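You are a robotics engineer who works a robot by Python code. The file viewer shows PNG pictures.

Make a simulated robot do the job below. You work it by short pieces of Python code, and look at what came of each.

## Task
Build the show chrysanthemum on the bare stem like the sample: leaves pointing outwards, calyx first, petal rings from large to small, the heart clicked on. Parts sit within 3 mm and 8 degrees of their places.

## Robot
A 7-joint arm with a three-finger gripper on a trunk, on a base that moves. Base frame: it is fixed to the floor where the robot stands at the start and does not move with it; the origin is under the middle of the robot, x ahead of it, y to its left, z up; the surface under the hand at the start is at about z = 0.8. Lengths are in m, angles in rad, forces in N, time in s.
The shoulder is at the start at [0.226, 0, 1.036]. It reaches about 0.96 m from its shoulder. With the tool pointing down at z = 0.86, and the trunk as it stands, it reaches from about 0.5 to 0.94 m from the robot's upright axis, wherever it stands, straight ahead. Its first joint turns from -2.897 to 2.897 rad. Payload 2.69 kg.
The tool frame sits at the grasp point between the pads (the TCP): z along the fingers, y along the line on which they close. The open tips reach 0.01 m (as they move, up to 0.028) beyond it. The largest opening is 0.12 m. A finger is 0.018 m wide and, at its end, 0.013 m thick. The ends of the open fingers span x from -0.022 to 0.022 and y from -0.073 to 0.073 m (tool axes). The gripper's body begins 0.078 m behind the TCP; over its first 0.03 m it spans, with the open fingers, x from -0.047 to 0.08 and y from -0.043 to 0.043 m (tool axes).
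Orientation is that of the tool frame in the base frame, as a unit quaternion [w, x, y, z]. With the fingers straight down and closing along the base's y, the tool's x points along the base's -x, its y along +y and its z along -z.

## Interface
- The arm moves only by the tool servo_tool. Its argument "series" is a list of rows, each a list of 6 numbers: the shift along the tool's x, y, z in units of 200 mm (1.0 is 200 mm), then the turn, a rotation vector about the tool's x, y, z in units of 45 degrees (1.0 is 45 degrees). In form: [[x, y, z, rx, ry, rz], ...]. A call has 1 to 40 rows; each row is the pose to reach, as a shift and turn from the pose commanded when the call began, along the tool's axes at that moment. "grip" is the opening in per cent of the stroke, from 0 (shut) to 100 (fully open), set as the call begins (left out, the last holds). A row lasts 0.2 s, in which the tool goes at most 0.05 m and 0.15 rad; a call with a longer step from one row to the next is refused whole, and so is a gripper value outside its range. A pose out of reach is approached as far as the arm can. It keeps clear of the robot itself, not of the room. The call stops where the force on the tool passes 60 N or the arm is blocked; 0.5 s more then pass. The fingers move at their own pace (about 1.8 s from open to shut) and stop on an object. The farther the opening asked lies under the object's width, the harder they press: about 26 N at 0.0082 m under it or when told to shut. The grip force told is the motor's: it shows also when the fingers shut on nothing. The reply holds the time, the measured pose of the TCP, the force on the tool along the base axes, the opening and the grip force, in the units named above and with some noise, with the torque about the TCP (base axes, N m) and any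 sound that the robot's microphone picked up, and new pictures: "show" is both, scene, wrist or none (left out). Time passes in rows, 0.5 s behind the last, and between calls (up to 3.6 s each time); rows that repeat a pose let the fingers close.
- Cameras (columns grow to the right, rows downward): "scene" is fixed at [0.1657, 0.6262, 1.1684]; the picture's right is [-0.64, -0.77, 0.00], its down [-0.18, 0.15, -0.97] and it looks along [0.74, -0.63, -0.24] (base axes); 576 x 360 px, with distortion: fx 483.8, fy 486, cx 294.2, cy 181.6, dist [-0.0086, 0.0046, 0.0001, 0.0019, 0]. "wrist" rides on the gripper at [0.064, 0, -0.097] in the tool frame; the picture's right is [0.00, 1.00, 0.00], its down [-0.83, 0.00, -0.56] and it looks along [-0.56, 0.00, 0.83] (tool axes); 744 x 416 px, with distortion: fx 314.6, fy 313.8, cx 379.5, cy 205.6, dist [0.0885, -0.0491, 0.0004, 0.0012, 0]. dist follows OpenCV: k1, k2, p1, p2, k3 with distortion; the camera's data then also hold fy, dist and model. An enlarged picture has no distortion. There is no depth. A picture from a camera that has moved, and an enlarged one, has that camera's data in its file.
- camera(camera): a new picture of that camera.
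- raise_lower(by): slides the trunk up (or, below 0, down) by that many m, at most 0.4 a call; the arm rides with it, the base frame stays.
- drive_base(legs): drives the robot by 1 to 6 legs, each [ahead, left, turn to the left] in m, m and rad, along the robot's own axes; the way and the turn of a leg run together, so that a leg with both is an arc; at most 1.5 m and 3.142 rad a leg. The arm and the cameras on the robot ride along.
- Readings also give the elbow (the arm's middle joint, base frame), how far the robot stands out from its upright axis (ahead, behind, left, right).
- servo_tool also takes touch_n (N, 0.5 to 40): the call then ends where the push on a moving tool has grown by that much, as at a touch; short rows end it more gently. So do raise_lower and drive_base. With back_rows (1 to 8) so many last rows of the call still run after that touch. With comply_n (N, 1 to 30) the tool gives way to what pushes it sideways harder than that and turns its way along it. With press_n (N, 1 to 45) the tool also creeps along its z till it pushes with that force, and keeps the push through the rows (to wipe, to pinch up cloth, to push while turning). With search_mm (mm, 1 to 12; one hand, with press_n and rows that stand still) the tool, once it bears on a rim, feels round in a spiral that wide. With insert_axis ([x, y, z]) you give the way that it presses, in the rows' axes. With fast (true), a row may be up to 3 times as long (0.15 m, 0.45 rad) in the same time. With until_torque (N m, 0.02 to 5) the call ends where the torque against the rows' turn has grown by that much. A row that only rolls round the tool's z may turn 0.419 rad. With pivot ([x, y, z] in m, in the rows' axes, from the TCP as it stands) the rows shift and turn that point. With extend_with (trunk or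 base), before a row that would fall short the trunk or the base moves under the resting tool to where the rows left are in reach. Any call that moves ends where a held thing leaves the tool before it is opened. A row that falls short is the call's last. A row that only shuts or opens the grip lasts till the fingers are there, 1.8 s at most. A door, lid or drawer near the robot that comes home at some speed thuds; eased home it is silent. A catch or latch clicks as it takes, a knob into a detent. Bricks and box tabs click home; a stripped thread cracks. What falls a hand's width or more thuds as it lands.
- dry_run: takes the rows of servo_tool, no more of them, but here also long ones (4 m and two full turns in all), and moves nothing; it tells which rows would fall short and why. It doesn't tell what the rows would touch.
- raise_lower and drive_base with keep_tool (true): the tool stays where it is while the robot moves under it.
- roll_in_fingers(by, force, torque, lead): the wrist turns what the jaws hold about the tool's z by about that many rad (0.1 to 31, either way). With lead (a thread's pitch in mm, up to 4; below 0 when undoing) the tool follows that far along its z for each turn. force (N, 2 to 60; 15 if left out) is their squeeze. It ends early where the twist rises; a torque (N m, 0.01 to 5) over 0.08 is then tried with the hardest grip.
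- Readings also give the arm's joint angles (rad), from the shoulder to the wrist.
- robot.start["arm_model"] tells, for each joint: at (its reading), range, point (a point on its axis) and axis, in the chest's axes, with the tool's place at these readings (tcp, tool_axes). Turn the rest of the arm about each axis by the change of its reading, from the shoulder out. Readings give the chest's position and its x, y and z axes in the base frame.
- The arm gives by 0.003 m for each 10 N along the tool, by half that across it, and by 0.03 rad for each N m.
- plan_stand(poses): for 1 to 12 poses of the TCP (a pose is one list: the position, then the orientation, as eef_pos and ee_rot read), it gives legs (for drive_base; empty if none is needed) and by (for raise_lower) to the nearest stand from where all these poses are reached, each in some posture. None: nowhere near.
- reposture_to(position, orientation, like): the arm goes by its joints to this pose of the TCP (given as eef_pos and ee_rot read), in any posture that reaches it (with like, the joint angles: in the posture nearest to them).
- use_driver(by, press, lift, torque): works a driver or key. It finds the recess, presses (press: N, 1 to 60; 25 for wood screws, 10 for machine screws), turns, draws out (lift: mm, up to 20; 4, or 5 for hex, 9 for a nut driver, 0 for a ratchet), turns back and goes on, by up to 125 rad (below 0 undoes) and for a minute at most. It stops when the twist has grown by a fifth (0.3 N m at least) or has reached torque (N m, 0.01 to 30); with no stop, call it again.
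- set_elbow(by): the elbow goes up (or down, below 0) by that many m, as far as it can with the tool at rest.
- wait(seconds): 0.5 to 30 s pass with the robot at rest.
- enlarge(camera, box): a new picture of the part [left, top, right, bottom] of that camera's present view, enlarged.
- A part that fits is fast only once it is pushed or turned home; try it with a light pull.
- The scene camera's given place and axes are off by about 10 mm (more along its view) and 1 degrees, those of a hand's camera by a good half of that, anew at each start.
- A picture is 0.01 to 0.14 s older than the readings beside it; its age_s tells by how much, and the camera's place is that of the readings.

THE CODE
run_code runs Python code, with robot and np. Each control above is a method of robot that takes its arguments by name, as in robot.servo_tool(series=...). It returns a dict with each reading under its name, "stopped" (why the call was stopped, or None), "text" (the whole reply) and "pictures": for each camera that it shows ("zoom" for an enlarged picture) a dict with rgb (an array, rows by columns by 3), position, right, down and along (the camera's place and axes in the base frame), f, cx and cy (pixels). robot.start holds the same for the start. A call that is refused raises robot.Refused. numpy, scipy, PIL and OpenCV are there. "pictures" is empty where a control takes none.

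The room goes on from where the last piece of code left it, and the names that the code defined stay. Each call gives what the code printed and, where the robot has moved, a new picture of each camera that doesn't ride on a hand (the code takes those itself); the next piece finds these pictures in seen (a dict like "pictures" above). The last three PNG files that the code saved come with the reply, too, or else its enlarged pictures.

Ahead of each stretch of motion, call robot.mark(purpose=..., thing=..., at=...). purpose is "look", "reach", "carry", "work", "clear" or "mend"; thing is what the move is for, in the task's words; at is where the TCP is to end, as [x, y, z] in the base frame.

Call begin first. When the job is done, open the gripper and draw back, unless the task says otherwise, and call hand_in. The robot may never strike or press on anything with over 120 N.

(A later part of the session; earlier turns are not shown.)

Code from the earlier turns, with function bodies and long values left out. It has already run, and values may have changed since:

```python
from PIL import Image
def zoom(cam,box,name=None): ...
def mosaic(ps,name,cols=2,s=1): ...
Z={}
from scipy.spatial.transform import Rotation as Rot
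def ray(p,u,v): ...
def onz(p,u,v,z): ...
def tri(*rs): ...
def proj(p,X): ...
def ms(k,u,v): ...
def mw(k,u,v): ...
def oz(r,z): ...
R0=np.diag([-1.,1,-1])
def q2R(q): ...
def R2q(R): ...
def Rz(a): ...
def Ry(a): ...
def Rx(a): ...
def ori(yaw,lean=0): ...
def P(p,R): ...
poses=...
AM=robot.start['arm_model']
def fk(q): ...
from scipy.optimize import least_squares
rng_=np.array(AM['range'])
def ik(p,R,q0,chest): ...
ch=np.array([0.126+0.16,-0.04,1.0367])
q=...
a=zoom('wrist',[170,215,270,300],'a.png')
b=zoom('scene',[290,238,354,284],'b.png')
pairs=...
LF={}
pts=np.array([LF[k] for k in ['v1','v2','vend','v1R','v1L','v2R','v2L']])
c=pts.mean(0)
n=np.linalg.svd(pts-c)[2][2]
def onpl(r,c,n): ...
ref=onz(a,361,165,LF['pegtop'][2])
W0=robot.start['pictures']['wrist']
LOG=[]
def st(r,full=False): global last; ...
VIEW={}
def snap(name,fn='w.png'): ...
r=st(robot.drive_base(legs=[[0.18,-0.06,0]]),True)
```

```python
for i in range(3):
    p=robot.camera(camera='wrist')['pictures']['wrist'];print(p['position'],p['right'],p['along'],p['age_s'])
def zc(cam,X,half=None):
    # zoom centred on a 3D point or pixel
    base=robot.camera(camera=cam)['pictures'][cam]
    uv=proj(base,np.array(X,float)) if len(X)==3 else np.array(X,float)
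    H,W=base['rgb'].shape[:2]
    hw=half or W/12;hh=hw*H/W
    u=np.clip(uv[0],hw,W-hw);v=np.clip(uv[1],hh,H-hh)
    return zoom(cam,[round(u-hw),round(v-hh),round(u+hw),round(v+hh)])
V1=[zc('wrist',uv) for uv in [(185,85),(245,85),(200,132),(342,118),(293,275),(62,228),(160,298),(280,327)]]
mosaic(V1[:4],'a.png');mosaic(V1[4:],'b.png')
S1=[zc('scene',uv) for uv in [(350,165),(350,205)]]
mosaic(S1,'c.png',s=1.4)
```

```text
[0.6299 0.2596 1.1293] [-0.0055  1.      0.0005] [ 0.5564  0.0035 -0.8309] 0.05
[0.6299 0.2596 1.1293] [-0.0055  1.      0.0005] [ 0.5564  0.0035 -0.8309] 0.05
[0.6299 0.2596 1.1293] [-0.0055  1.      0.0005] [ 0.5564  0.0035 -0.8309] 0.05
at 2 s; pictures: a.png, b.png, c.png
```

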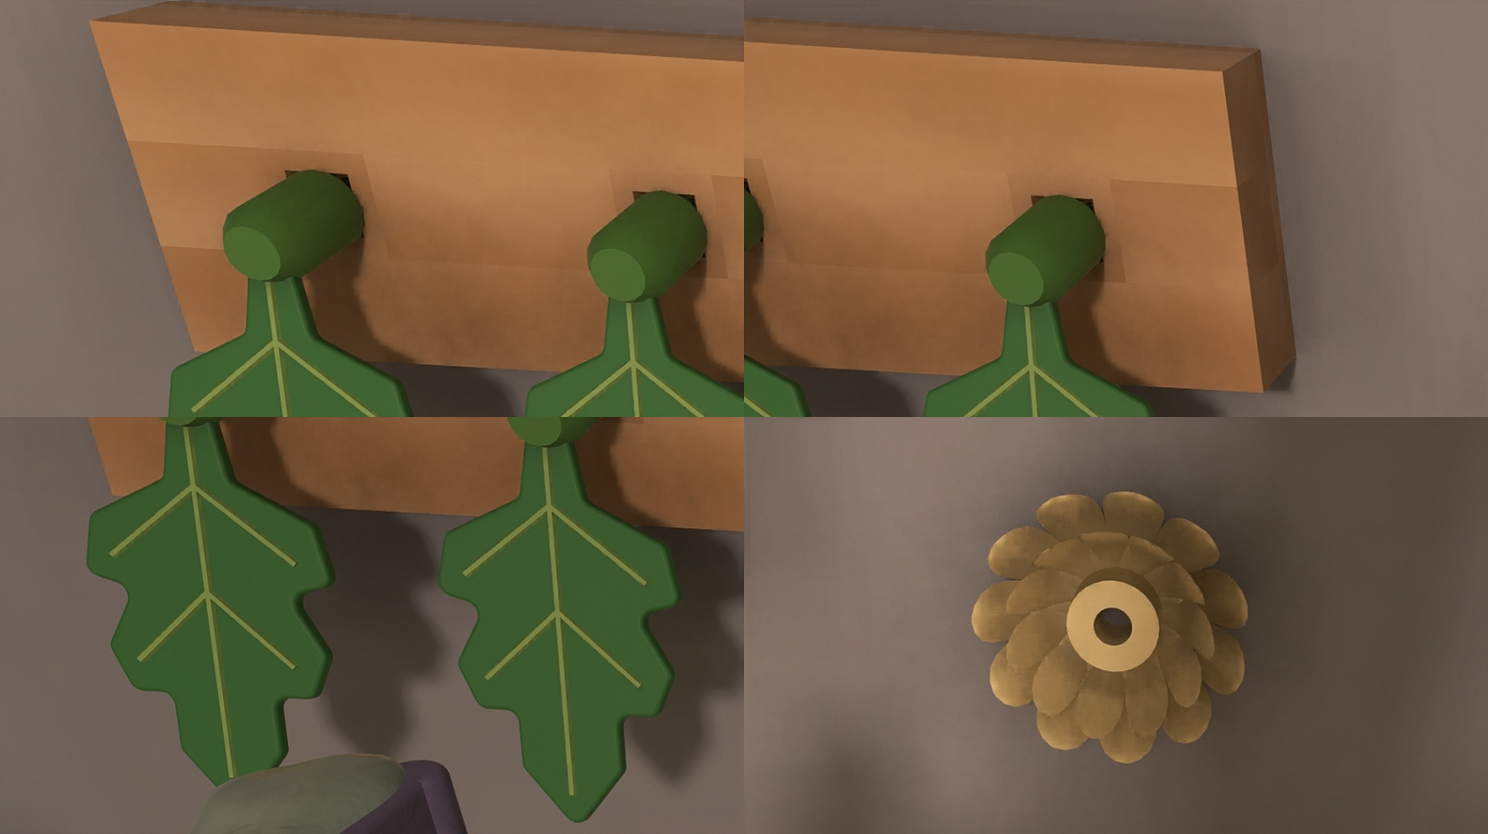

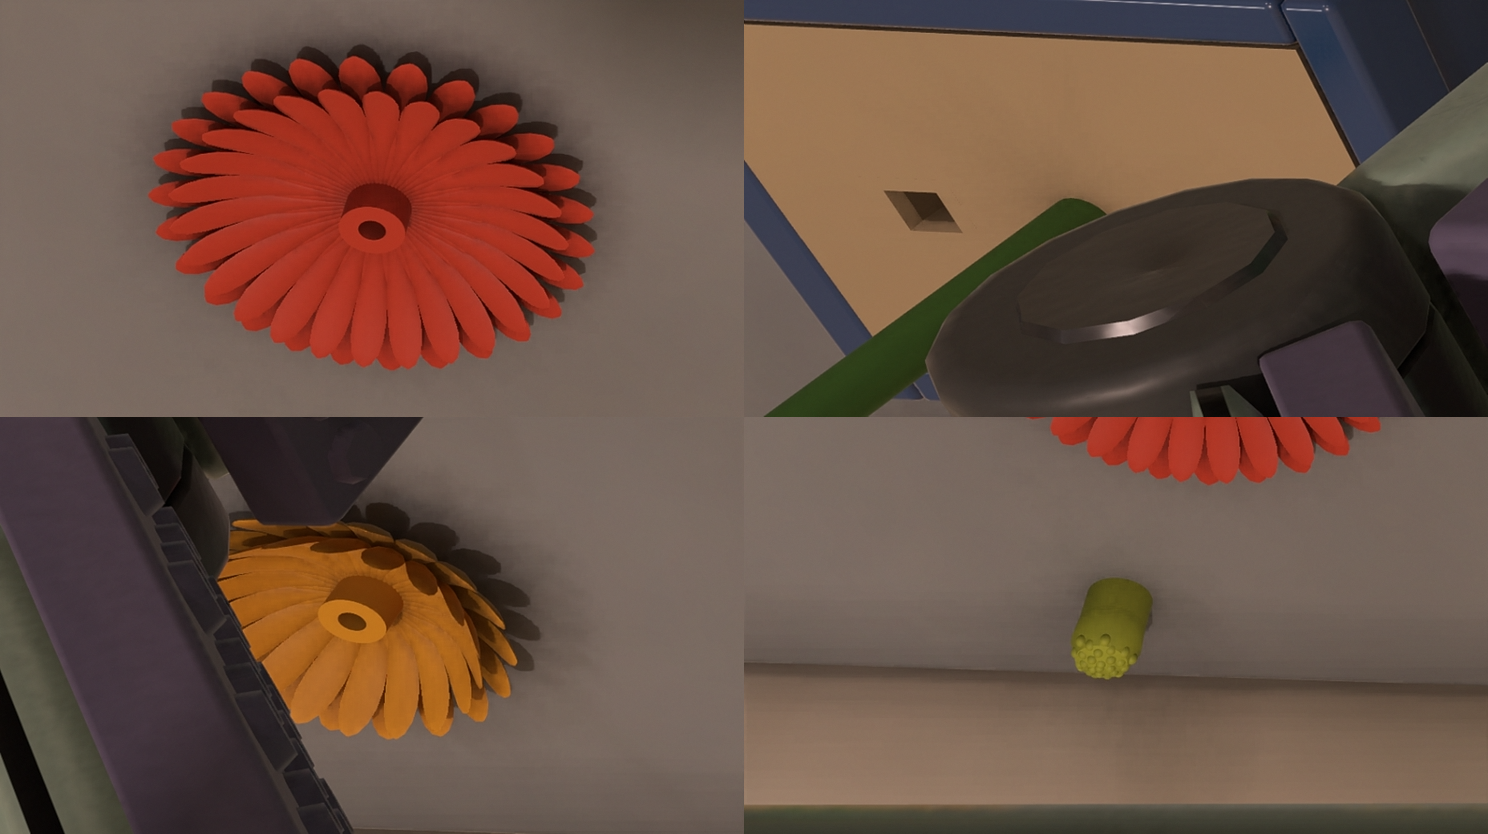

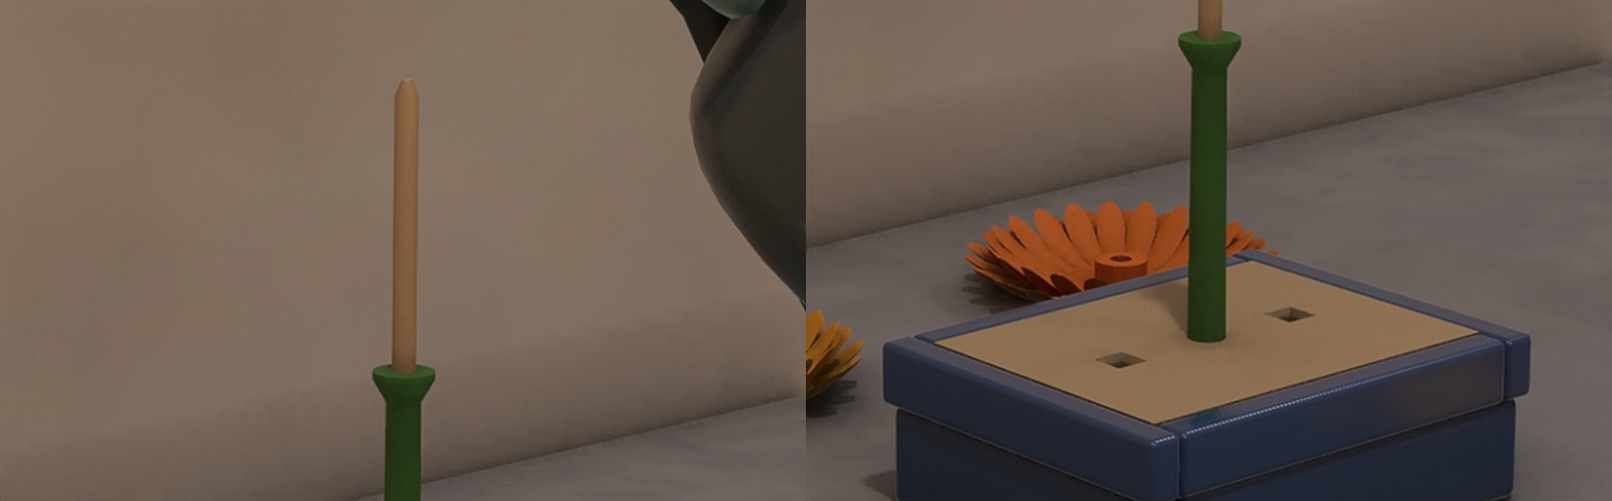

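```python
OBS=[]
def camR(p):
    M=np.stack([p['right'],p['down'],p['along']],1);U,_,Vt=np.linalg.svd(M);return U@Vt
def isscene(p): return abs(p['position'][1]-0.6262)<1e-3 and abs(p['position'][0]-0.1657)<1e-3
def nrm(p,u,v):
    o,d=ray(p,u,v);c=np.linalg.solve(np.stack([p['right'],p['down'],p['along']],1),d);return c[:2]/c[2]
def ob(p,name,u,v,sig=1.0):
    OBS.append(dict(n=name,o=np.array(p['position']),R=camR(p),xy=nrm(p,u,v),s=isscene(p),sig=sig/p['f']))
def mo(ps,u,v,s=1,cols=2):
    w=max(int(p['rgb'].shape[1]*s) for p in ps);h=max(int(p['rgb'].shape[0]*s) for p in ps)
    k=int(u//w)+cols*int(v//h);return ps[k],((u%w)+.5)/s-.5,((v%h)+.5)/s-.5
def obm(ps,d,s=1,cols=2,sig=1.0):
    for n,(u,v) in d.items():
        p,a_,b_=mo(ps,u,v,s,cols);ob(p,n,a_,b_,sig)
obm([Z[k] for k in ['s_top','s_bot','pot','leaf']],dict(holeR=(484,690),holeL=(314,736),soilFL=(350,799),soilFR=(672,708),soilBL=(129,720),orange=(315,634),bFL=(1114,923),bBL=(953,834),bFR=(1526,771),bBLlow=(955,930),bFRlow=(1524,864),Btop=(1338,663)),1.4)
obm([Z[k] for k in ['red','or','cream','yel']],dict(red=(399,318),amber=(1031,318),cream=(361,756),yellow=(1160,773)),1.4)
obm([Z[k] for k in ['wl','wp','wr','wc']],dict(cream=(1221,679),red=(420,739),orange=(1180,359),holeR=(1130,209),bFL=(424,93),bBL=(454,232),bBLlow=(476,189),bFLlow=(450,51),soilFR=(981,124)),1.1)
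for k,(pa,pb) in pairs.items():
    if k in('tip','bc'): continue
    n='Atop' if k=='pegtop' else (k if k[0]=='B' else 'A'+k)
    ob(Z['la'],n,*pa);ob(Z['lb'],n,*pb,sig=1.5)
obm(V1[:4],dict(bFR=(90,20),bFL=(1223,71),bFLlow=(1259,50),bBL=(1263,391),bBLlow=(1296,357),bBR=(196,351),Btop=(254,253),Atop=(1016,278),Bv1=(193,487),Bv2=(207,594),Bvend=(232,776),Bv1R=(295,564),Bv1L=(111,555),Bv2R=(294,667),Bv2L=(138,659),Av1=(549,507),Av2=(557,612),Avend=(572,794),Av1R=(645,583),Av1L=(464,574),Av2R=(639,685),Av2L=(486,678),cream=(1112.5,626)))
obm(V1[4:],dict(red=(371.5,230),holeR=(923,212),soilFL=(1295,50),amber=(352,621)))
obm(S1,dict(pintop=(407,80),collar=(404,375),stem=(1206,336)),1.4)
CAL=dict(s=np.zeros(6),w=np.zeros(6))
def corr(o,R,c): return o+R@c[:3],R@Rot.from_rotvec(c[3:]).as_matrix()
LEVEL=[['red','cream','amber','orange','yellow','calyx'],['holeR','holeL','soilFL','soilFR','soilBL','soilBR','stem'],['bFL','bBL','bFR','bBR'],['bBLlow','bFLlow','bFRlow']]
VERT=[['stem','collar','pintop']]
PT={}
def bundle(vs=0.0005,vr=0.0005,show=True):
    names=sorted({o['n'] for o in OBS});ix={n:i for i,n in enumerate(names)}
    views=sorted({tuple(o['o']) for o in OBS if not o['s']});vi={v:i for i,v in enumerate(views)}
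    X0=[]
    for n in names:
        if n in PT: X0.append(PT[n]);continue
        rs=[(o['o'],o['R']@np.r_[o['xy'],1]/np.linalg.norm(np.r_[o['xy'],1])) for o in OBS if o['n']==n]
        X0.append(tri(*rs)[0] if len({tuple(r_[0]) for r_ in rs})>1 else rs[0][0]+rs[0][1]*(0.95 if rs[0][0][1]>0.6 else 0.3))
    x0=np.r_[CAL['s'],CAL['w'],np.zeros(6*len(views)),np.ravel(X0)]
    O=np.array([o['o'] for o in OBS]);RR=np.array([o['R'] for o in OBS]);XY=np.array([o['xy'] for o in OBS]);SG=np.array([o['sig'] for o in OBS]);S=np.array([o['s'] for o in OBS]);I=np.array([ix[o['n']] for o in OBS]);VI=np.array([0 if o['s'] else vi[tuple(o['o'])] for o in OBS])
    def f(x):
        V=x[12:12+6*len(views)].reshape(-1,6);X=x[12+6*len(views):].reshape(-1,3)
        C=np.where(S[:,None],x[:6],x[6:12]+V[VI])
        c=np.einsum('nji,nj->ni',RR,X[I]-O)-C[:,:3]
        c=Rot.from_rotvec(C[:,3:]).inv().apply(c)
        res=[((c[:,:2]/c[:,2:]-XY)/SG[:,None]).ravel(),x[:3]/0.01,x[3:6]/0.015,x[6:9]/0.005,x[9:12]/0.008,(V/np.r_[[vs]*3,[vr]*3]).ravel()]
        for g in LEVEL:
            z=np.array([X[ix[n],2] for n in g if n in ix]);res.append((z-z.mean())/0.0001)
        for g in VERT:
            z=np.array([X[ix[n],:2] for n in g if n in ix]);res.append(((z-z.mean(0))/0.0001).ravel())
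        return np.concatenate(res)
    s=least_squares(f,x0,x_scale=0.001);x=s.x
    sd=np.sqrt(np.diag(np.linalg.pinv(s.jac.T@s.jac,rcond=1e-14)))
    CAL['s']=x[:6];CAL['w']=x[6:12];k=12+6*len(views)
    CAL['v']={v:x[12+6*i:18+6*i] for v,i in vi.items()}
    for n in names: PT[n]=x[k+3*ix[n]:k+3*ix[n]+3]
    e=s.fun[:2*len(OBS)].reshape(-1,2)
    print('rms',np.sqrt((e**2).mean()),'cost',s.cost,'\nscene',x[:6],sd[:6],'\nwrist',x[6:12],sd[6:12])
    print([(o['n'],o['s'],ee.round(1)) for o,ee in zip(OBS,e) if np.abs(ee).max()>2.5])
    for v in views: print(np.array(v),CAL['v'][v])
    if show:
        for n in (names if show is True else show): print(n,PT[n],sd[k+3*ix[n]:k+3*ix[n]+3])
bundle()
```

```text
rms 0.3241454304284534 cost 10.45740471216358 
scene [-0.0033  0.0075 -0.0075 -0.0004 -0.0015  0.016 ] [0.0047 0.0046 0.0049 0.0017 0.0034 0.0024] 
wrist [-0.0021  0.0018 -0.0005  0.006   0.0028  0.0029] [0.0045 0.0045 0.0045 0.0025 0.0031 0.0033]
[]
[0.45   0.3185 1.1296] [-0.0001  0.0001 -0.     -0.     -0.0001  0.0002]
[0.6299 0.2596 1.1293] [ 0.0001 -0.0001  0.      0.0001  0.0001 -0.0001]
Atop [0.709  0.1241 0.8362] [0.0047 0.0047 0.0047]
Av1 [0.7224 0.1231 0.8364] [0.0047 0.0048 0.0047]
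Av1L [0.7321 0.1085 0.8395] [0.0048 0.0048 0.0047]
Av1R [0.7335 0.1367 0.8395] [0.0047 0.0047 0.0047]
Av2 [0.7377 0.1224 0.8411] [0.0047 0.0048 0.0047]
Av2L [0.7476 0.1098 0.8442] [0.0048 0.0048 0.0047]
Av2R [0.7486 0.134  0.8442] [0.0048 0.0048 0.0047]
Avend [0.7657 0.1207 0.8486] [0.0048 0.0048 0.0047]
Btop [0.7061 0.07   0.836 ] [0.0048 0.0048 0.0047]
Bv1 [ 11.438  -22.8267 -34.841 ] [0.126  0.1136 0.0717]
Bv1L [ 3.2716 -5.2136 -6.7011] [0.029  0.0255 0.0173]
Bv1R [0.7306 0.0824 0.8394] [0.0048 0.0048 0.0047]
Bv2 [0.735  0.0678 0.8407] [0.0048 0.0048 0.0047]
Bv2L [0.7445 0.0554 0.8441] [0.0048 0.0048 0.0047]
Bv2R [0.7458 0.0797 0.8442] [0.0048 0.0048 0.0047]
Bvend [0.7624 0.0667 0.8492] [0.0048 0.0048 0.0047]
amber [ 1.0113 -0.0691  0.8032] [0.0056 0.0055 0.0047]
bBL [0.7335 0.1508 0.8137] [0.0047 0.0047 0.0047]
bBLlow [0.7341 0.1507 0.7928] [0.0048 0.0048 0.0047]
bBR [0.7278 0.0405 0.8137] [0.0048 0.0049 0.0047]
bFL [0.6834 0.1537 0.8137] [0.0047 0.0047 0.0047]
bFLlow [0.6837 0.1535 0.7928] [0.0047 0.0047 0.0047]
bFR [0.6774 0.0434 0.8137] [0.0048 0.0049 0.0047]
bFRlow [0.6776 0.0433 0.7928] [0.0048 0.005  0.0047]
collar [ 0.859  -0.1075  0.9169] [0.0053 0.0054 0.0047]
cream [0.7379 0.2198 0.8032] [0.0047 0.0047 0.0047]
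holeL [ 0.8599 -0.0765  0.8377] [0.0052 0.0053 0.0048]
holeR [ 0.8567 -0.1374  0.8377] [0.0052 0.0054 0.0048]
orange [ 1.0043 -0.2234  0.8032] [0.006  0.0062 0.0047]
pintop [ 0.859  -0.1075  0.9933] [0.0053 0.0054 0.0047]
red [0.9751 0.1355 0.8032] [0.0053 0.005  0.0047]
soilBL [ 0.902  -0.051   0.8377] [0.0053 0.0053 0.0048]
soilFL [ 0.8191 -0.0475  0.8377] [0.005  0.0051 0.0048]
soilFR [ 0.813  -0.1615  0.8377] [0.0052 0.0055 0.0048]
stem [ 0.859  -0.1075  0.8377] [0.0053 0.0054 0.0048]
yellow [ 0.7099 -0.2007  0.8032] [0.0053 0.0061 0.0047]
at 2 s; pictures: none, as the robot has not moved
```

```python
for n in ['Bv1','Bv1L']: PT.pop(n)
MOUNT=[]
def pose(add=True):
    w=robot.camera(camera='wrist')['pictures']['wrist']
    p=np.array(last['eef_pos']);R=q2R(last['ee_rot']);C=camR(w)
    if add and (not MOUNT or MOUNT[-1][2]!=last['time_s']): MOUNT.append((R.T@(w['position']-p),R.T@C,last['time_s']))
    t=np.mean([m[0] for m in MOUNT],0);M=Rot.from_matrix([m[1] for m in MOUNT]).mean().as_matrix()
    if 'MT' in globals(): t,M=MT
    Rt=C@M.T;return np.array(w['position'])-Rt@t,Rt
v=VIEW['v0'];MOUNT.append((v['R'].T@(W0['position']-v['p']),v['R'].T@camR(W0),0.0))
def path(p0,Ra,wps,v=0.04,w=0.13,blend=0.04,acc=0.014):
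    # wps: list of (pos,R); corners rounded; returns poses per row
    Ps=[np.array(p0)]+[np.array(a,float) for a,_ in wps];Rs=[Ra]+[b for _,b in wps]
    k=v/w
    N=[np.r_[a,k*Rot.from_matrix(b@Ra.T).as_rotvec()] for a,b in zip(Ps,Rs)]
    L=lambda d:max(np.linalg.norm(d[:3]),np.linalg.norm(d[3:]))
    D=[N[0]]
    bl=blend if np.ndim(blend) else [blend]*len(N)
    for i in range(1,len(N)-1):
        d0=N[i]-N[i-1];d1=N[i+1]-N[i]
        a_=N[i]-d0*min(0.5,bl[i-1]/max(L(d0),1e-9));b_=N[i]+d1*min(0.5,bl[i-1]/max(L(d1),1e-9))
        for t in np.linspace(0,1,21): D.append((1-t)**2*a_+2*t*(1-t)*N[i]+t*t*b_)
    D.append(N[-1]);D=np.array(D)
    s=np.r_[0,np.cumsum([L(d)+1e-12 for d in np.diff(D,axis=0)])];T=s[-1]
    n=1
    while True:
        st_=np.array([min(v,acc*(i+0.6),acc*(n-i-0.4)) for i in range(n)])
        if st_.sum()>=T: break
        n+=1
    ss=np.cumsum(st_)/st_.sum()*T
    Q=np.stack([np.interp(ss,s,D[:,j]) for j in range(6)],1)
    return [(q[:3],Rot.from_rotvec(q[3:]/k).as_matrix()@Ra) for q in Q]
def torows(p0,Ra,ps): return [[float(x) for x in np.r_[Ra.T@(a-p0)/0.2,Rot.from_matrix(Ra.T@b).as_rotvec()/(np.pi/4)]] for a,b in ps]
def move(wps,v=0.04,w=0.13,blend=0.04,acc=0.014,hold=0,dry=False,full=False,**kw):
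    p0,Ra=pose()
    wps=[(a,Ra if b is None else b) for a,b in wps]
    rows=torows(p0,Ra,path(p0,Ra,wps,v,w,blend,acc));rows+=[rows[-1]]*hold
    if dry: print(len(rows),robot.dry_run(series=rows)['text']);return
    r=st(robot.servo_tool(series=rows,**kw),full)
    p,R=pose();print(' rows',len(rows),'est',p,'err mm',((p-wps[-1][0])*1000).round(1),'deg',np.degrees(Rot.from_matrix(R@wps[-1][1].T).as_rotvec()).round(2),'elbow',r['elbow'],'q',r['joint angles'])
    return r
RA=ori(-3.2,20);gA=np.array([0.740,0.1223,0.8405]);tA=gA-0.014*RA[:,2]
print(tA,RA[:,2])
move([(tA+[0,0,0.05],RA)],dry=True)
robot.mark(purpose='reach',thing='leaf',at=list(map(float,tA)))
r=move([(tA+[0,0,0.05],RA)],grip=36,hold=1,full=True)
snap('v2');print([m[0] for m in MOUNT])
```

```text
[0.7448 0.122  0.8537] [-0.3415  0.0191 -0.9397]
8 every row is in reach
time_s: 4.1
eef_pos: [0.744, 0.1221, 0.9027]
ee_rot: [-0.174, 0.025, 0.984, 0.005]
contact_force: [0.1, 1.1, -0.5]
moment: [-0.01, -0.02, -0.02]
finger_gap: 0.0434
gripper_force: 0.0
joint angles: [-1.398, 1.869, 1.539, 1.946, -2.023, -1.799, -0.501]
elbow: [0.4983, 0.2735, 1.1443]
joints allow a turn about the tool's z of: [3.491, -0.698]
trunk travel left (down, up): [-0.613, 0.0]
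robot x, y, heading: [0.1827, -0.0591, 0.001]
stands out: [0.705, 0.306, 0.407, 0.306]
chest position: [0.305, -0.0592, 1.0359]
chest axes: [[1.0, 0.0016, -0.0001], [-0.0016, 1.0, 0.0], [0.0001, 0.0, 1.0]]
 rows 9 est [0.745  0.1226 0.9033] err mm [ 0.2  0.5 -0.4] deg [0.   0.07 0.24] elbow [0.4983, 0.2735, 1.1443] q [-1.398, 1.869, 1.539, 1.946, -2.023, -1.799, -0.501]
[array([ 0.0649, -0.0008, -0.0957]), array([ 0.0628, -0.0012, -0.0949]), array([ 0.0628,  0.    , -0.0966])]
at 4 s; pictures: scene, w.png
```

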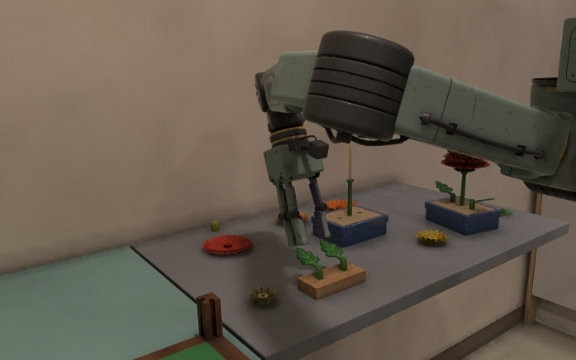

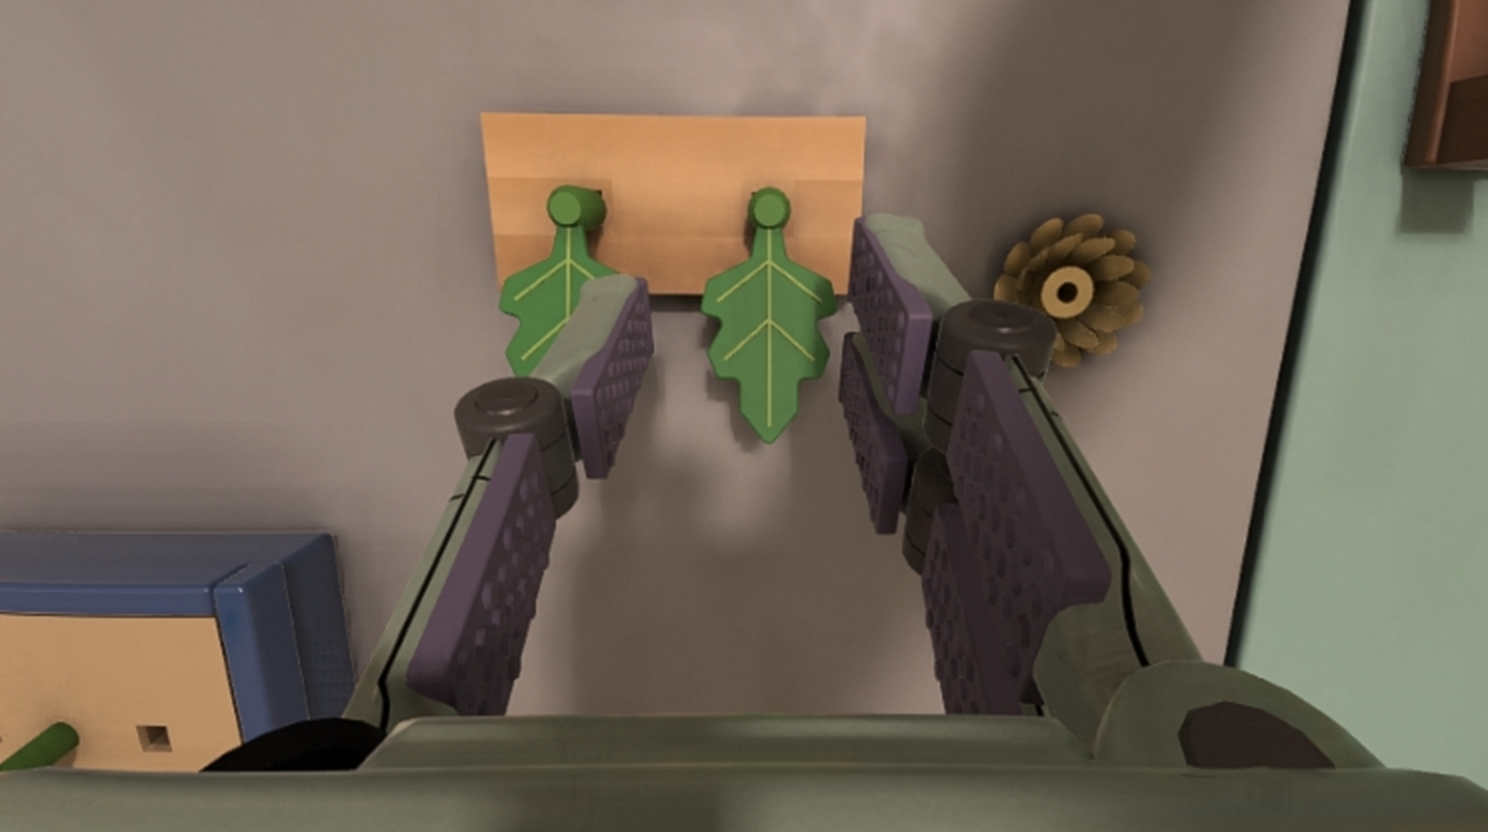

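```python
V2=[zc('wrist',uv,h) for uv,h in [((335,103),100),((385,172),90),((533,145),72),((62,340),70)]]
mosaic(V2,'a.png')
F2=[zc('wrist',uv,h) for uv,h in [((320,165),62),((430,160),110)]]
mosaic(F2,'b.png')
S2=[zc('scene',uv) for uv in [(312,230),(305,170)]]
mosaic(S2,'c.png',s=1.4)
```

```text
at 4 s; pictures: a.png, b.png, c.png
```

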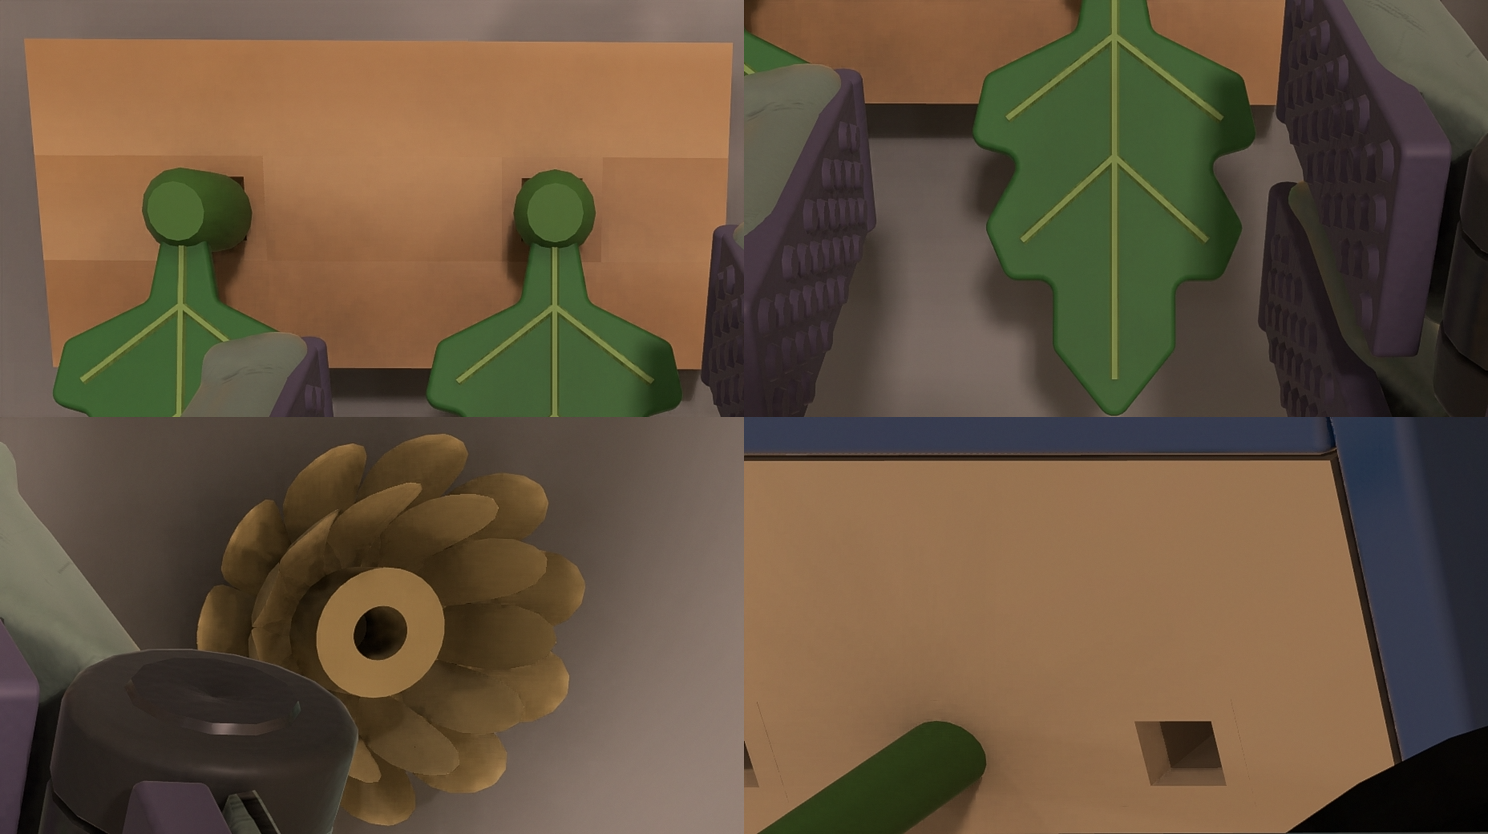

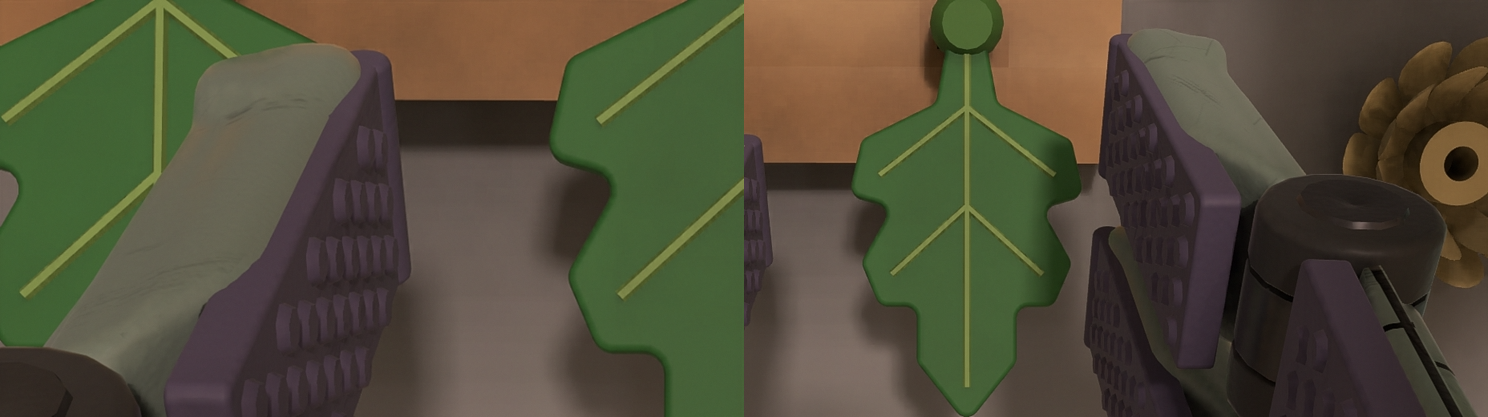

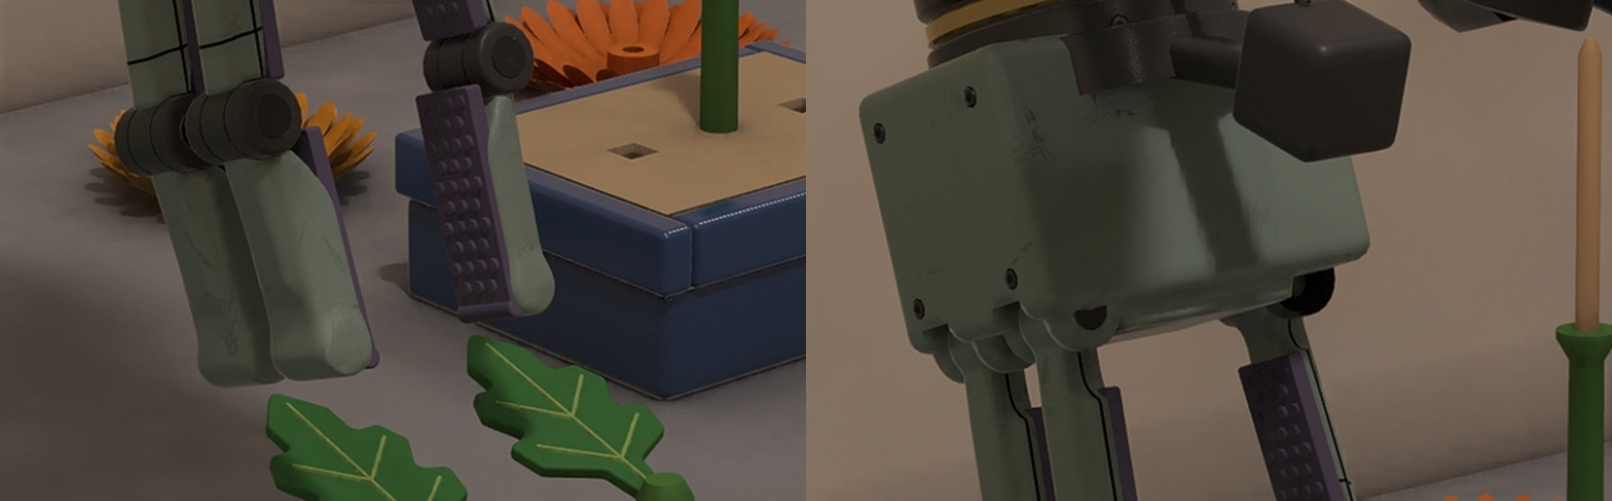

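```python
obm(V2,dict(bFR=(24,38),bFL=(733,43),bBR=(53,367),bBL=(1276,105),Btop=(175.5,210.5),Atop=(555,212),Bv1=(181,305),Bv1L=(82,380),Av1=(1114.5,36),Av2=(1114.5,157),Avend=(1114.5,379),Av1L=(1007,119),Av1R=(1222,119),Av2L=(1022,240),Av2R=(1207,240),cream=(380.5,632.5),soilFL=(1330,461),holeL=(1181,753.5)))
obm(F2,dict(Bv2=(157,175),Bv2L=(22,295)),sig=1.5)
obm(F2,dict(th1=(388,56),th2=(409,277),fa1=(1112,38)),sig=4)
obm(S2,dict(th1=(514,313),th2=(460,319),fa1=(378,362)),1.4,sig=2)
bundle()
p0,Ra=pose()
for n in ['th1','th2','fa1']: print(n,Ra.T@(PT[n]-p0))
def cray(p,u,v):
    o,R=corr(np.array(p['position']),camR(p),CAL['s' if isscene(p) else 'w']);d=R@np.r_[nrm(p,u,v),1];return o,d/np.linalg.norm(d)
def mr(ps,u,v,s=1,cols=2): return cray(*mo(ps,u,v,s,cols))
def cproj(p,X):
    o,R=corr(np.array(p['position']),camR(p),CAL['s' if isscene(p) else 'w'])
    q=dict(p);q.update(position=o,right=R[:,0],down=R[:,1],along=R[:,2]);return proj(q,X)
for zt in (0.024,0.027):
  print([ (Ra.T@(onpl(mr(F2,*uv),p0+zt*Ra[:,2],Ra[:,2])-p0)*1000).round(1)[:2] for uv in [(388,56),(409,277),(1112,38),(1100,161),(1094,230),(1085,342)]])
```

```text
rms 0.9708441110571924 cost 108.67766091281955 
scene [-0.0041  0.0006 -0.0081  0.001  -0.0055  0.0199] [0.004  0.0027 0.0036 0.0014 0.0025 0.0019] 
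wrist [-0.0008  0.0071 -0.0055  0.0002  0.0079  0.0029] [0.0044 0.0025 0.0024 0.0022 0.0018 0.0026]
[('bBL', np.True_, array([3.1, 1.8])), ('bBL', np.False_, array([-3.3, -0.7])), ('bBL', np.False_, array([-6.6,  0.9])), ('bBL', np.False_, array([8.6, 2.1]))]
[0.45   0.3185 1.1296] [-0.0004 -0.      0.0001  0.0002 -0.0002  0.0001]
[0.6299 0.2596 1.1293] [ 0.0003 -0.0001 -0.0004  0.0002 -0.0001 -0.0001]
[0.7182 0.1233 1.015 ] [ 0.0001  0.0002  0.0002 -0.0004  0.0003  0.    ]
Atop [0.7121 0.1275 0.8445] [0.0023 0.0045 0.0023]
Av1 [0.7253 0.1268 0.8452] [0.0023 0.0045 0.0023]
Av1L [0.7351 0.1122 0.8481] [0.0024 0.0045 0.0023]
Av1R [0.7364 0.1403 0.8482] [0.0024 0.0045 0.0023]
Av2 [0.7406 0.126  0.8498] [0.0024 0.0045 0.0023]
Av2L [0.7504 0.1134 0.8529] [0.0024 0.0045 0.0023]
Av2R [0.7516 0.1375 0.8528] [0.0024 0.0045 0.0023]
Avend [0.7684 0.1245 0.8576] [0.0024 0.0045 0.0023]
Btop [0.7093 0.0735 0.8442] [0.0023 0.0045 0.0023]
Bv1 [0.7224 0.073  0.8456] [0.0023 0.0045 0.0023]
Bv1L [0.7322 0.0584 0.8484] [0.0024 0.0045 0.0024]
Bv1R [0.7337 0.086  0.8478] [0.0024 0.0045 0.0023]
Bv2 [0.7378 0.0718 0.8495] [0.0024 0.0045 0.0023]
Bv2L [0.7477 0.0592 0.8525] [0.0024 0.0045 0.0023]
Bv2R [0.7488 0.0833 0.8526] [0.0024 0.0045 0.0024]
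Bvend [0.7654 0.0705 0.8577] [0.0024 0.0045 0.0024]
amber [ 1.0143 -0.0643  0.8124] [0.0029 0.0048 0.0023]
bBL [0.7372 0.1527 0.8212] [0.0024 0.0045 0.0023]
bBLlow [0.7374 0.1541 0.8014] [0.0024 0.0045 0.0023]
bBR [0.7312 0.044  0.8214] [0.0023 0.0045 0.0023]
bFL [0.6867 0.1569 0.8215] [0.0023 0.0045 0.0023]
bFLlow [0.687  0.1569 0.8014] [0.0023 0.0045 0.0023]
bFR [0.6809 0.0468 0.8214] [0.0023 0.0045 0.0023]
bFRlow [0.6806 0.0476 0.8014] [0.0023 0.0046 0.0023]
collar [ 0.8617 -0.103   0.9252] [0.0028 0.0048 0.0026]
cream [0.7407 0.2232 0.8124] [0.0024 0.0045 0.0023]
fa1 [0.7176 0.144  0.8861] [0.0024 0.0045 0.0024]
holeL [ 0.8629 -0.0722  0.8462] [0.0026 0.0047 0.0024]
holeR [ 0.8596 -0.1322  0.8462] [0.0026 0.0047 0.0024]
orange [ 1.0068 -0.2172  0.8124] [0.0031 0.005  0.0023]
pintop [ 0.8617 -0.103   1.0014] [0.0028 0.0048 0.0026]
red [0.9785 0.1394 0.8125] [0.0028 0.0046 0.0023]
soilBL [ 0.9055 -0.0469  0.8462] [0.0029 0.0048 0.0024]
soilFL [ 0.8221 -0.0429  0.8462] [0.0025 0.0046 0.0024]
soilFR [ 0.8156 -0.1558  0.8462] [0.0026 0.0048 0.0024]
stem [ 0.8618 -0.103   0.8462] [0.0028 0.0048 0.0024]
th1 [0.7274 0.0991 0.8821] [0.0024 0.0045 0.0024]
th2 [0.7445 0.0982 0.876 ] [0.0024 0.0045 0.0024]
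yellow [ 0.7115 -0.1927  0.8124] [0.0026 0.005  0.0023]
th1 [ 0.0081 -0.0243  0.0255]
th2 [-0.0101 -0.0243  0.0254]
fa1 [0.0208 0.02   0.0259]
[array([  8.9, -24.1]), array([ -9.1, -24.2]), array([21.7, 19.4]), array([ 5.9, 19.3]), array([-4. , 19.4]), array([-21.8,  19.5])]
[array([  7.7, -24.7]), array([-10.7, -24.7]), array([20.8, 19.9]), array([ 4.6, 19.8]), array([-5.5, 19.8]), array([-23.7,  20. ])]
at 4 s; pictures: none, as the robot has not moved
```

```python
OBS[:]=[o for o in OBS if not(o['n']=='bBL' and abs(o['o'][2]-1.015)<1e-3)]
MT=(np.mean([m[0] for m in MOUNT],0),Rot.from_matrix([m[1] for m in MOUNT]).mean().as_matrix())
p2,R2=pose()
EXTRA=[lambda X:[(R2[:,0]@(X('th1')+X('th2')-2*p2)/2)/0.0004,(R2[:,1]@(X('th1')+X('fa1')-2*p2)/2)/0.0004]]
def bundle(vs=0.0005,vr=0.0005,show=True):
    names=sorted({o['n'] for o in OBS});ix={n:i for i,n in enumerate(names)}
    views=list(dict.fromkeys(tuple(o['o']) for o in OBS if not o['s']));vi={v:i for i,v in enumerate(views)}
    X0=[]
    for n in names:
        if n in PT: X0.append(PT[n]);continue
        rs=[(o['o'],o['R']@np.r_[o['xy'],1]/np.linalg.norm(np.r_[o['xy'],1])) for o in OBS if o['n']==n]
        X0.append(tri(*rs)[0] if len({tuple(r_[0]) for r_ in rs})>1 else rs[0][0]+rs[0][1]*(0.95 if rs[0][0][1]>0.6 else 0.3))
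    x0=np.r_[CAL['s'],CAL['w'],np.zeros(6*len(views)),np.ravel(X0)]
    O=np.array([o['o'] for o in OBS]);RR=np.array([o['R'] for o in OBS]);XY=np.array([o['xy'] for o in OBS]);SG=np.array([o['sig'] for o in OBS]);S=np.array([o['s'] for o in OBS]);I=np.array([ix[o['n']] for o in OBS]);VI=np.array([0 if o['s'] else vi[tuple(o['o'])] for o in OBS])
    k=12+6*len(views)
    def f(x):
        V=x[12:k].reshape(-1,6);X=x[k:].reshape(-1,3)
        C=np.where(S[:,None],x[:6],x[6:12]+V[VI])
        c=np.einsum('nji,nj->ni',RR,X[I]-O)-C[:,:3]
        c=Rot.from_rotvec(C[:,3:]).inv().apply(c)
        res=[((c[:,:2]/c[:,2:]-XY)/SG[:,None]).ravel(),x[:3]/0.01,x[3:6]/0.015,x[6:9]/0.005,x[9:12]/0.008,(V/np.r_[[vs]*3,[vr]*3]).ravel(),(x[k:]-x0[k:])/1.0]
        for g in LEVEL:
            z=np.array([X[ix[n],2] for n in g if n in ix]);res.append((z-z.mean())/0.0001)
        for g in VERT:
            z=np.array([X[ix[n],:2] for n in g if n in ix]);res.append(((z-z.mean(0))/0.0001).ravel())
        for e in EXTRA: res.append(np.array(e(lambda n:X[ix[n]])))
        return np.concatenate(res)
    s=least_squares(f,x0,x_scale=0.001);x=s.x
    sd=np.sqrt(np.diag(np.linalg.pinv(s.jac.T@s.jac,rcond=1e-14)))
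    CAL['s']=x[:6];CAL['w']=x[6:12]
    CAL['v']={v:x[12+6*i:18+6*i] for v,i in vi.items()}
    for n in names: PT[n]=x[k+3*ix[n]:k+3*ix[n]+3]
    e=s.fun[:2*len(OBS)].reshape(-1,2)
    print('rms',np.sqrt((e**2).mean()),'cost',s.cost,'\nscene',x[:6],sd[:6],'\nwrist',x[6:12],sd[6:12])
    print([(o['n'],o['o'],ee.round(1)) for o,ee in zip(OBS,e) if np.abs(ee).max()>2.5])
    for v in views: print(np.array(v),CAL['v'][v])
    if show:
        for n in (names if show is True else show): print(n,PT[n],sd[k+3*ix[n]:k+3*ix[n]+3])
sh=['Atop','Av2','Avend','Btop','Bv2','Bvend','bFL','bFR','bFLlow','holeL','holeR','pintop','cream']
bundle(0.00005,0.00005,show=['Atop','holeL'])
bundle(show=sh)
for n in ['th1','th2','fa1']: print(n,R2.T@(PT[n]-p2))
pts=np.array([PT['A'+k] for k in ['v1','v2','vend','v1R','v1L','v2R','v2L']]);c=pts.mean(0);n=np.linalg.svd(pts-c)[2][2];n*=np.sign(n[2]);print(n)
d=PT['Avend']-PT['Atop'];yawA=np.degrees(np.arctan2(d[1],d[0]));print(yawA)
for uv in [(986,76),(973,135),(986,229),(1005,274),(1055,348),(1114,415),(1243,76),(1255,135),(1242,229),(1224,274),(1174,348)]: print(uv,(Rz(-yawA)@(onpl(mr(V2,*uv),c-0.0015*n,n)-PT['Atop'])*1000).round(1))
```

```text
rms 0.4909307333679268 cost 30.596274169601195 
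scene [-0.0075  0.0002 -0.0087  0.0014 -0.0036  0.0191] [0.0009 0.001  0.0012 0.001  0.0009 0.0013] 
wrist [ 0.0016  0.0075 -0.006  -0.0007  0.0062  0.0037] [0.0005 0.0005 0.0005 0.0007 0.0005 0.0007]
[]
[0.45   0.3185 1.1296] [-0.  0.  0. -0. -0. -0.]
[0.6299 0.2596 1.1293] [ 0. -0. -0.  0.  0.  0.]
[0.7182 0.1233 1.015 ] [-0. -0.  0. -0. -0.  0.]
Atop [0.7124 0.1295 0.8456] [0.0005 0.0005 0.0005]
holeL [ 0.8626 -0.07    0.8476] [0.0006 0.0008 0.0007]
rms 0.3890662209637657 cost 20.92620151833118 
scene [-0.0064  0.0026 -0.0074 -0.0004 -0.0039  0.0163] [0.0019 0.0025 0.0024 0.0013 0.0025 0.002 ] 
wrist [ 0.0019  0.0059 -0.0034  0.005   0.0051  0.002 ] [0.0007 0.0016 0.0021 0.0022 0.0018 0.0025]
[]
[0.45   0.3185 1.1296] [-0.0003  0.0004 -0.     -0.0001 -0.0001 -0.    ]
[0.6299 0.2596 1.1293] [ 0.0004 -0.0003 -0.0004  0.0003  0.0002 -0.0002]
[0.7182 0.1233 1.015 ] [-0.     -0.0001  0.0004 -0.0002  0.      0.0003]
Atop [0.7105 0.1296 0.8425] [0.0009 0.0005 0.0022]
Av2 [0.7389 0.1281 0.8477] [0.0009 0.0005 0.0022]
Avend [0.7667 0.1266 0.8554] [0.001  0.0005 0.0022]
Btop [0.7077 0.0758 0.8423] [0.001  0.0005 0.0022]
Bv2 [0.7362 0.0741 0.8475] [0.001  0.0005 0.0022]
Bvend [0.7636 0.0729 0.8557] [0.0011 0.0006 0.0023]
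bFL [0.685  0.159  0.8202] [0.0009 0.0005 0.0021]
bFR [0.6792 0.0493 0.8202] [0.001  0.0006 0.0021]
bFLlow [0.6852 0.1589 0.7996] [0.0009 0.0005 0.0022]
holeL [ 0.8605 -0.0693  0.8443] [0.0014 0.001  0.0023]
holeR [ 0.8575 -0.1295  0.8443] [0.0016 0.0012 0.0023]
pintop [ 0.8597 -0.0999  0.999 ] [0.0018 0.0015 0.0025]
cream [0.7389 0.225  0.8101] [0.0009 0.0006 0.0022]
th1 [ 0.009  -0.0221  0.0279]
th2 [-0.0091 -0.0221  0.0278]
fa1 [0.0215 0.022  0.0284]
[-0.2751  0.0163  0.9613]
-3.0422277795454247
(986, 76) [ 18.3 -16.9   0.6]
(973, 135) [ 25.9 -18.6   2.7]
(986, 229) [ 37.9 -16.8   6.2]
(1005, 274) [ 43.5 -14.3   7.8]
(1055, 348) [52.9 -7.7 10.5]
(1114, 415) [61.3  0.1 12.8]
(1243, 76) [18.2 17.1  0.5]
(1255, 135) [25.7 18.6  2.6]
(1242, 229) [37.7 16.9  6.1]
(1224, 274) [43.5 14.5  7.7]
(1174, 348) [52.8  7.9 10.4]
at 4 s; pictures: none, as the robot has not moved
```

```python
RA=ori(-3.05,20)
gA=PT['Atop']+Rz(-3.05)@[0.032,0.0002,0.0044];tA=gA-0.016*RA[:,2];print(tA)
robot.mark(purpose='reach',thing='leaf',at=list(map(float,tA)))
r=move([(tA+[0,0,0.028],RA),(tA,RA)],v=0.008,acc=0.006,blend=0.008,grip=33.5)
if not r['stopped'] and np.linalg.norm(r['contact_force'])<4:
    snap('v3','a.png')
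    st(robot.servo_tool(series=[[0]*6],grip=24),True)
snap('v4');zz=zc('scene',(316,258));mosaic([zz],'b.png',1,2)
```

```text
[0.7479 0.1278 0.862 ]
t 5.9 pos [0.7483, 0.1272, 0.8625] rv [ 0.58 19.92 -2.88] F [0.2, 0.2, 0.9] M [0.02, 0.01, 0.0] gap 0.0401 gf 0.0 stop None {}
 rows 7 est [0.7489 0.1259 0.8625] err mm [ 1.  -2.   0.5] deg [0.15 0.02 0.12] elbow [0.5027, 0.2757, 1.1252] q [-1.386, 1.815, 1.616, 1.95, -1.946, -1.747, -0.496]
time_s: 6.7
eef_pos: [0.7484, 0.1272, 0.8624]
ee_rot: [-0.173, 0.028, 0.985, 0.006]
contact_force: [0.7, -0.4, -0.2]
mean force: [0.02, -0.11, 0.46]
moment: [-0.04, 0.01, 0.01]
finger_gap: 0.0371
gripper_force: 20.4
joint angles: [-1.384, 1.815, 1.616, 1.95, -1.944, -1.749, -0.492]
elbow: [0.5027, 0.2757, 1.1252]
joints allow a turn about the tool's z of: [3.491, -1.396]
trunk travel left (down, up): [-0.613, 0.0]
robot x, y, heading: [0.1826, -0.0591, 0.001]
stands out: [0.708, 0.306, 0.411, 0.306]
chest position: [0.3047, -0.0593, 1.0366]
chest axes: [[1.0, 0.0016, 0.0], [-0.0016, 1.0, 0.0], [0.0, 0.0, 1.0]]
at 7 s; pictures: scene, a.png, w.png, b.png
```

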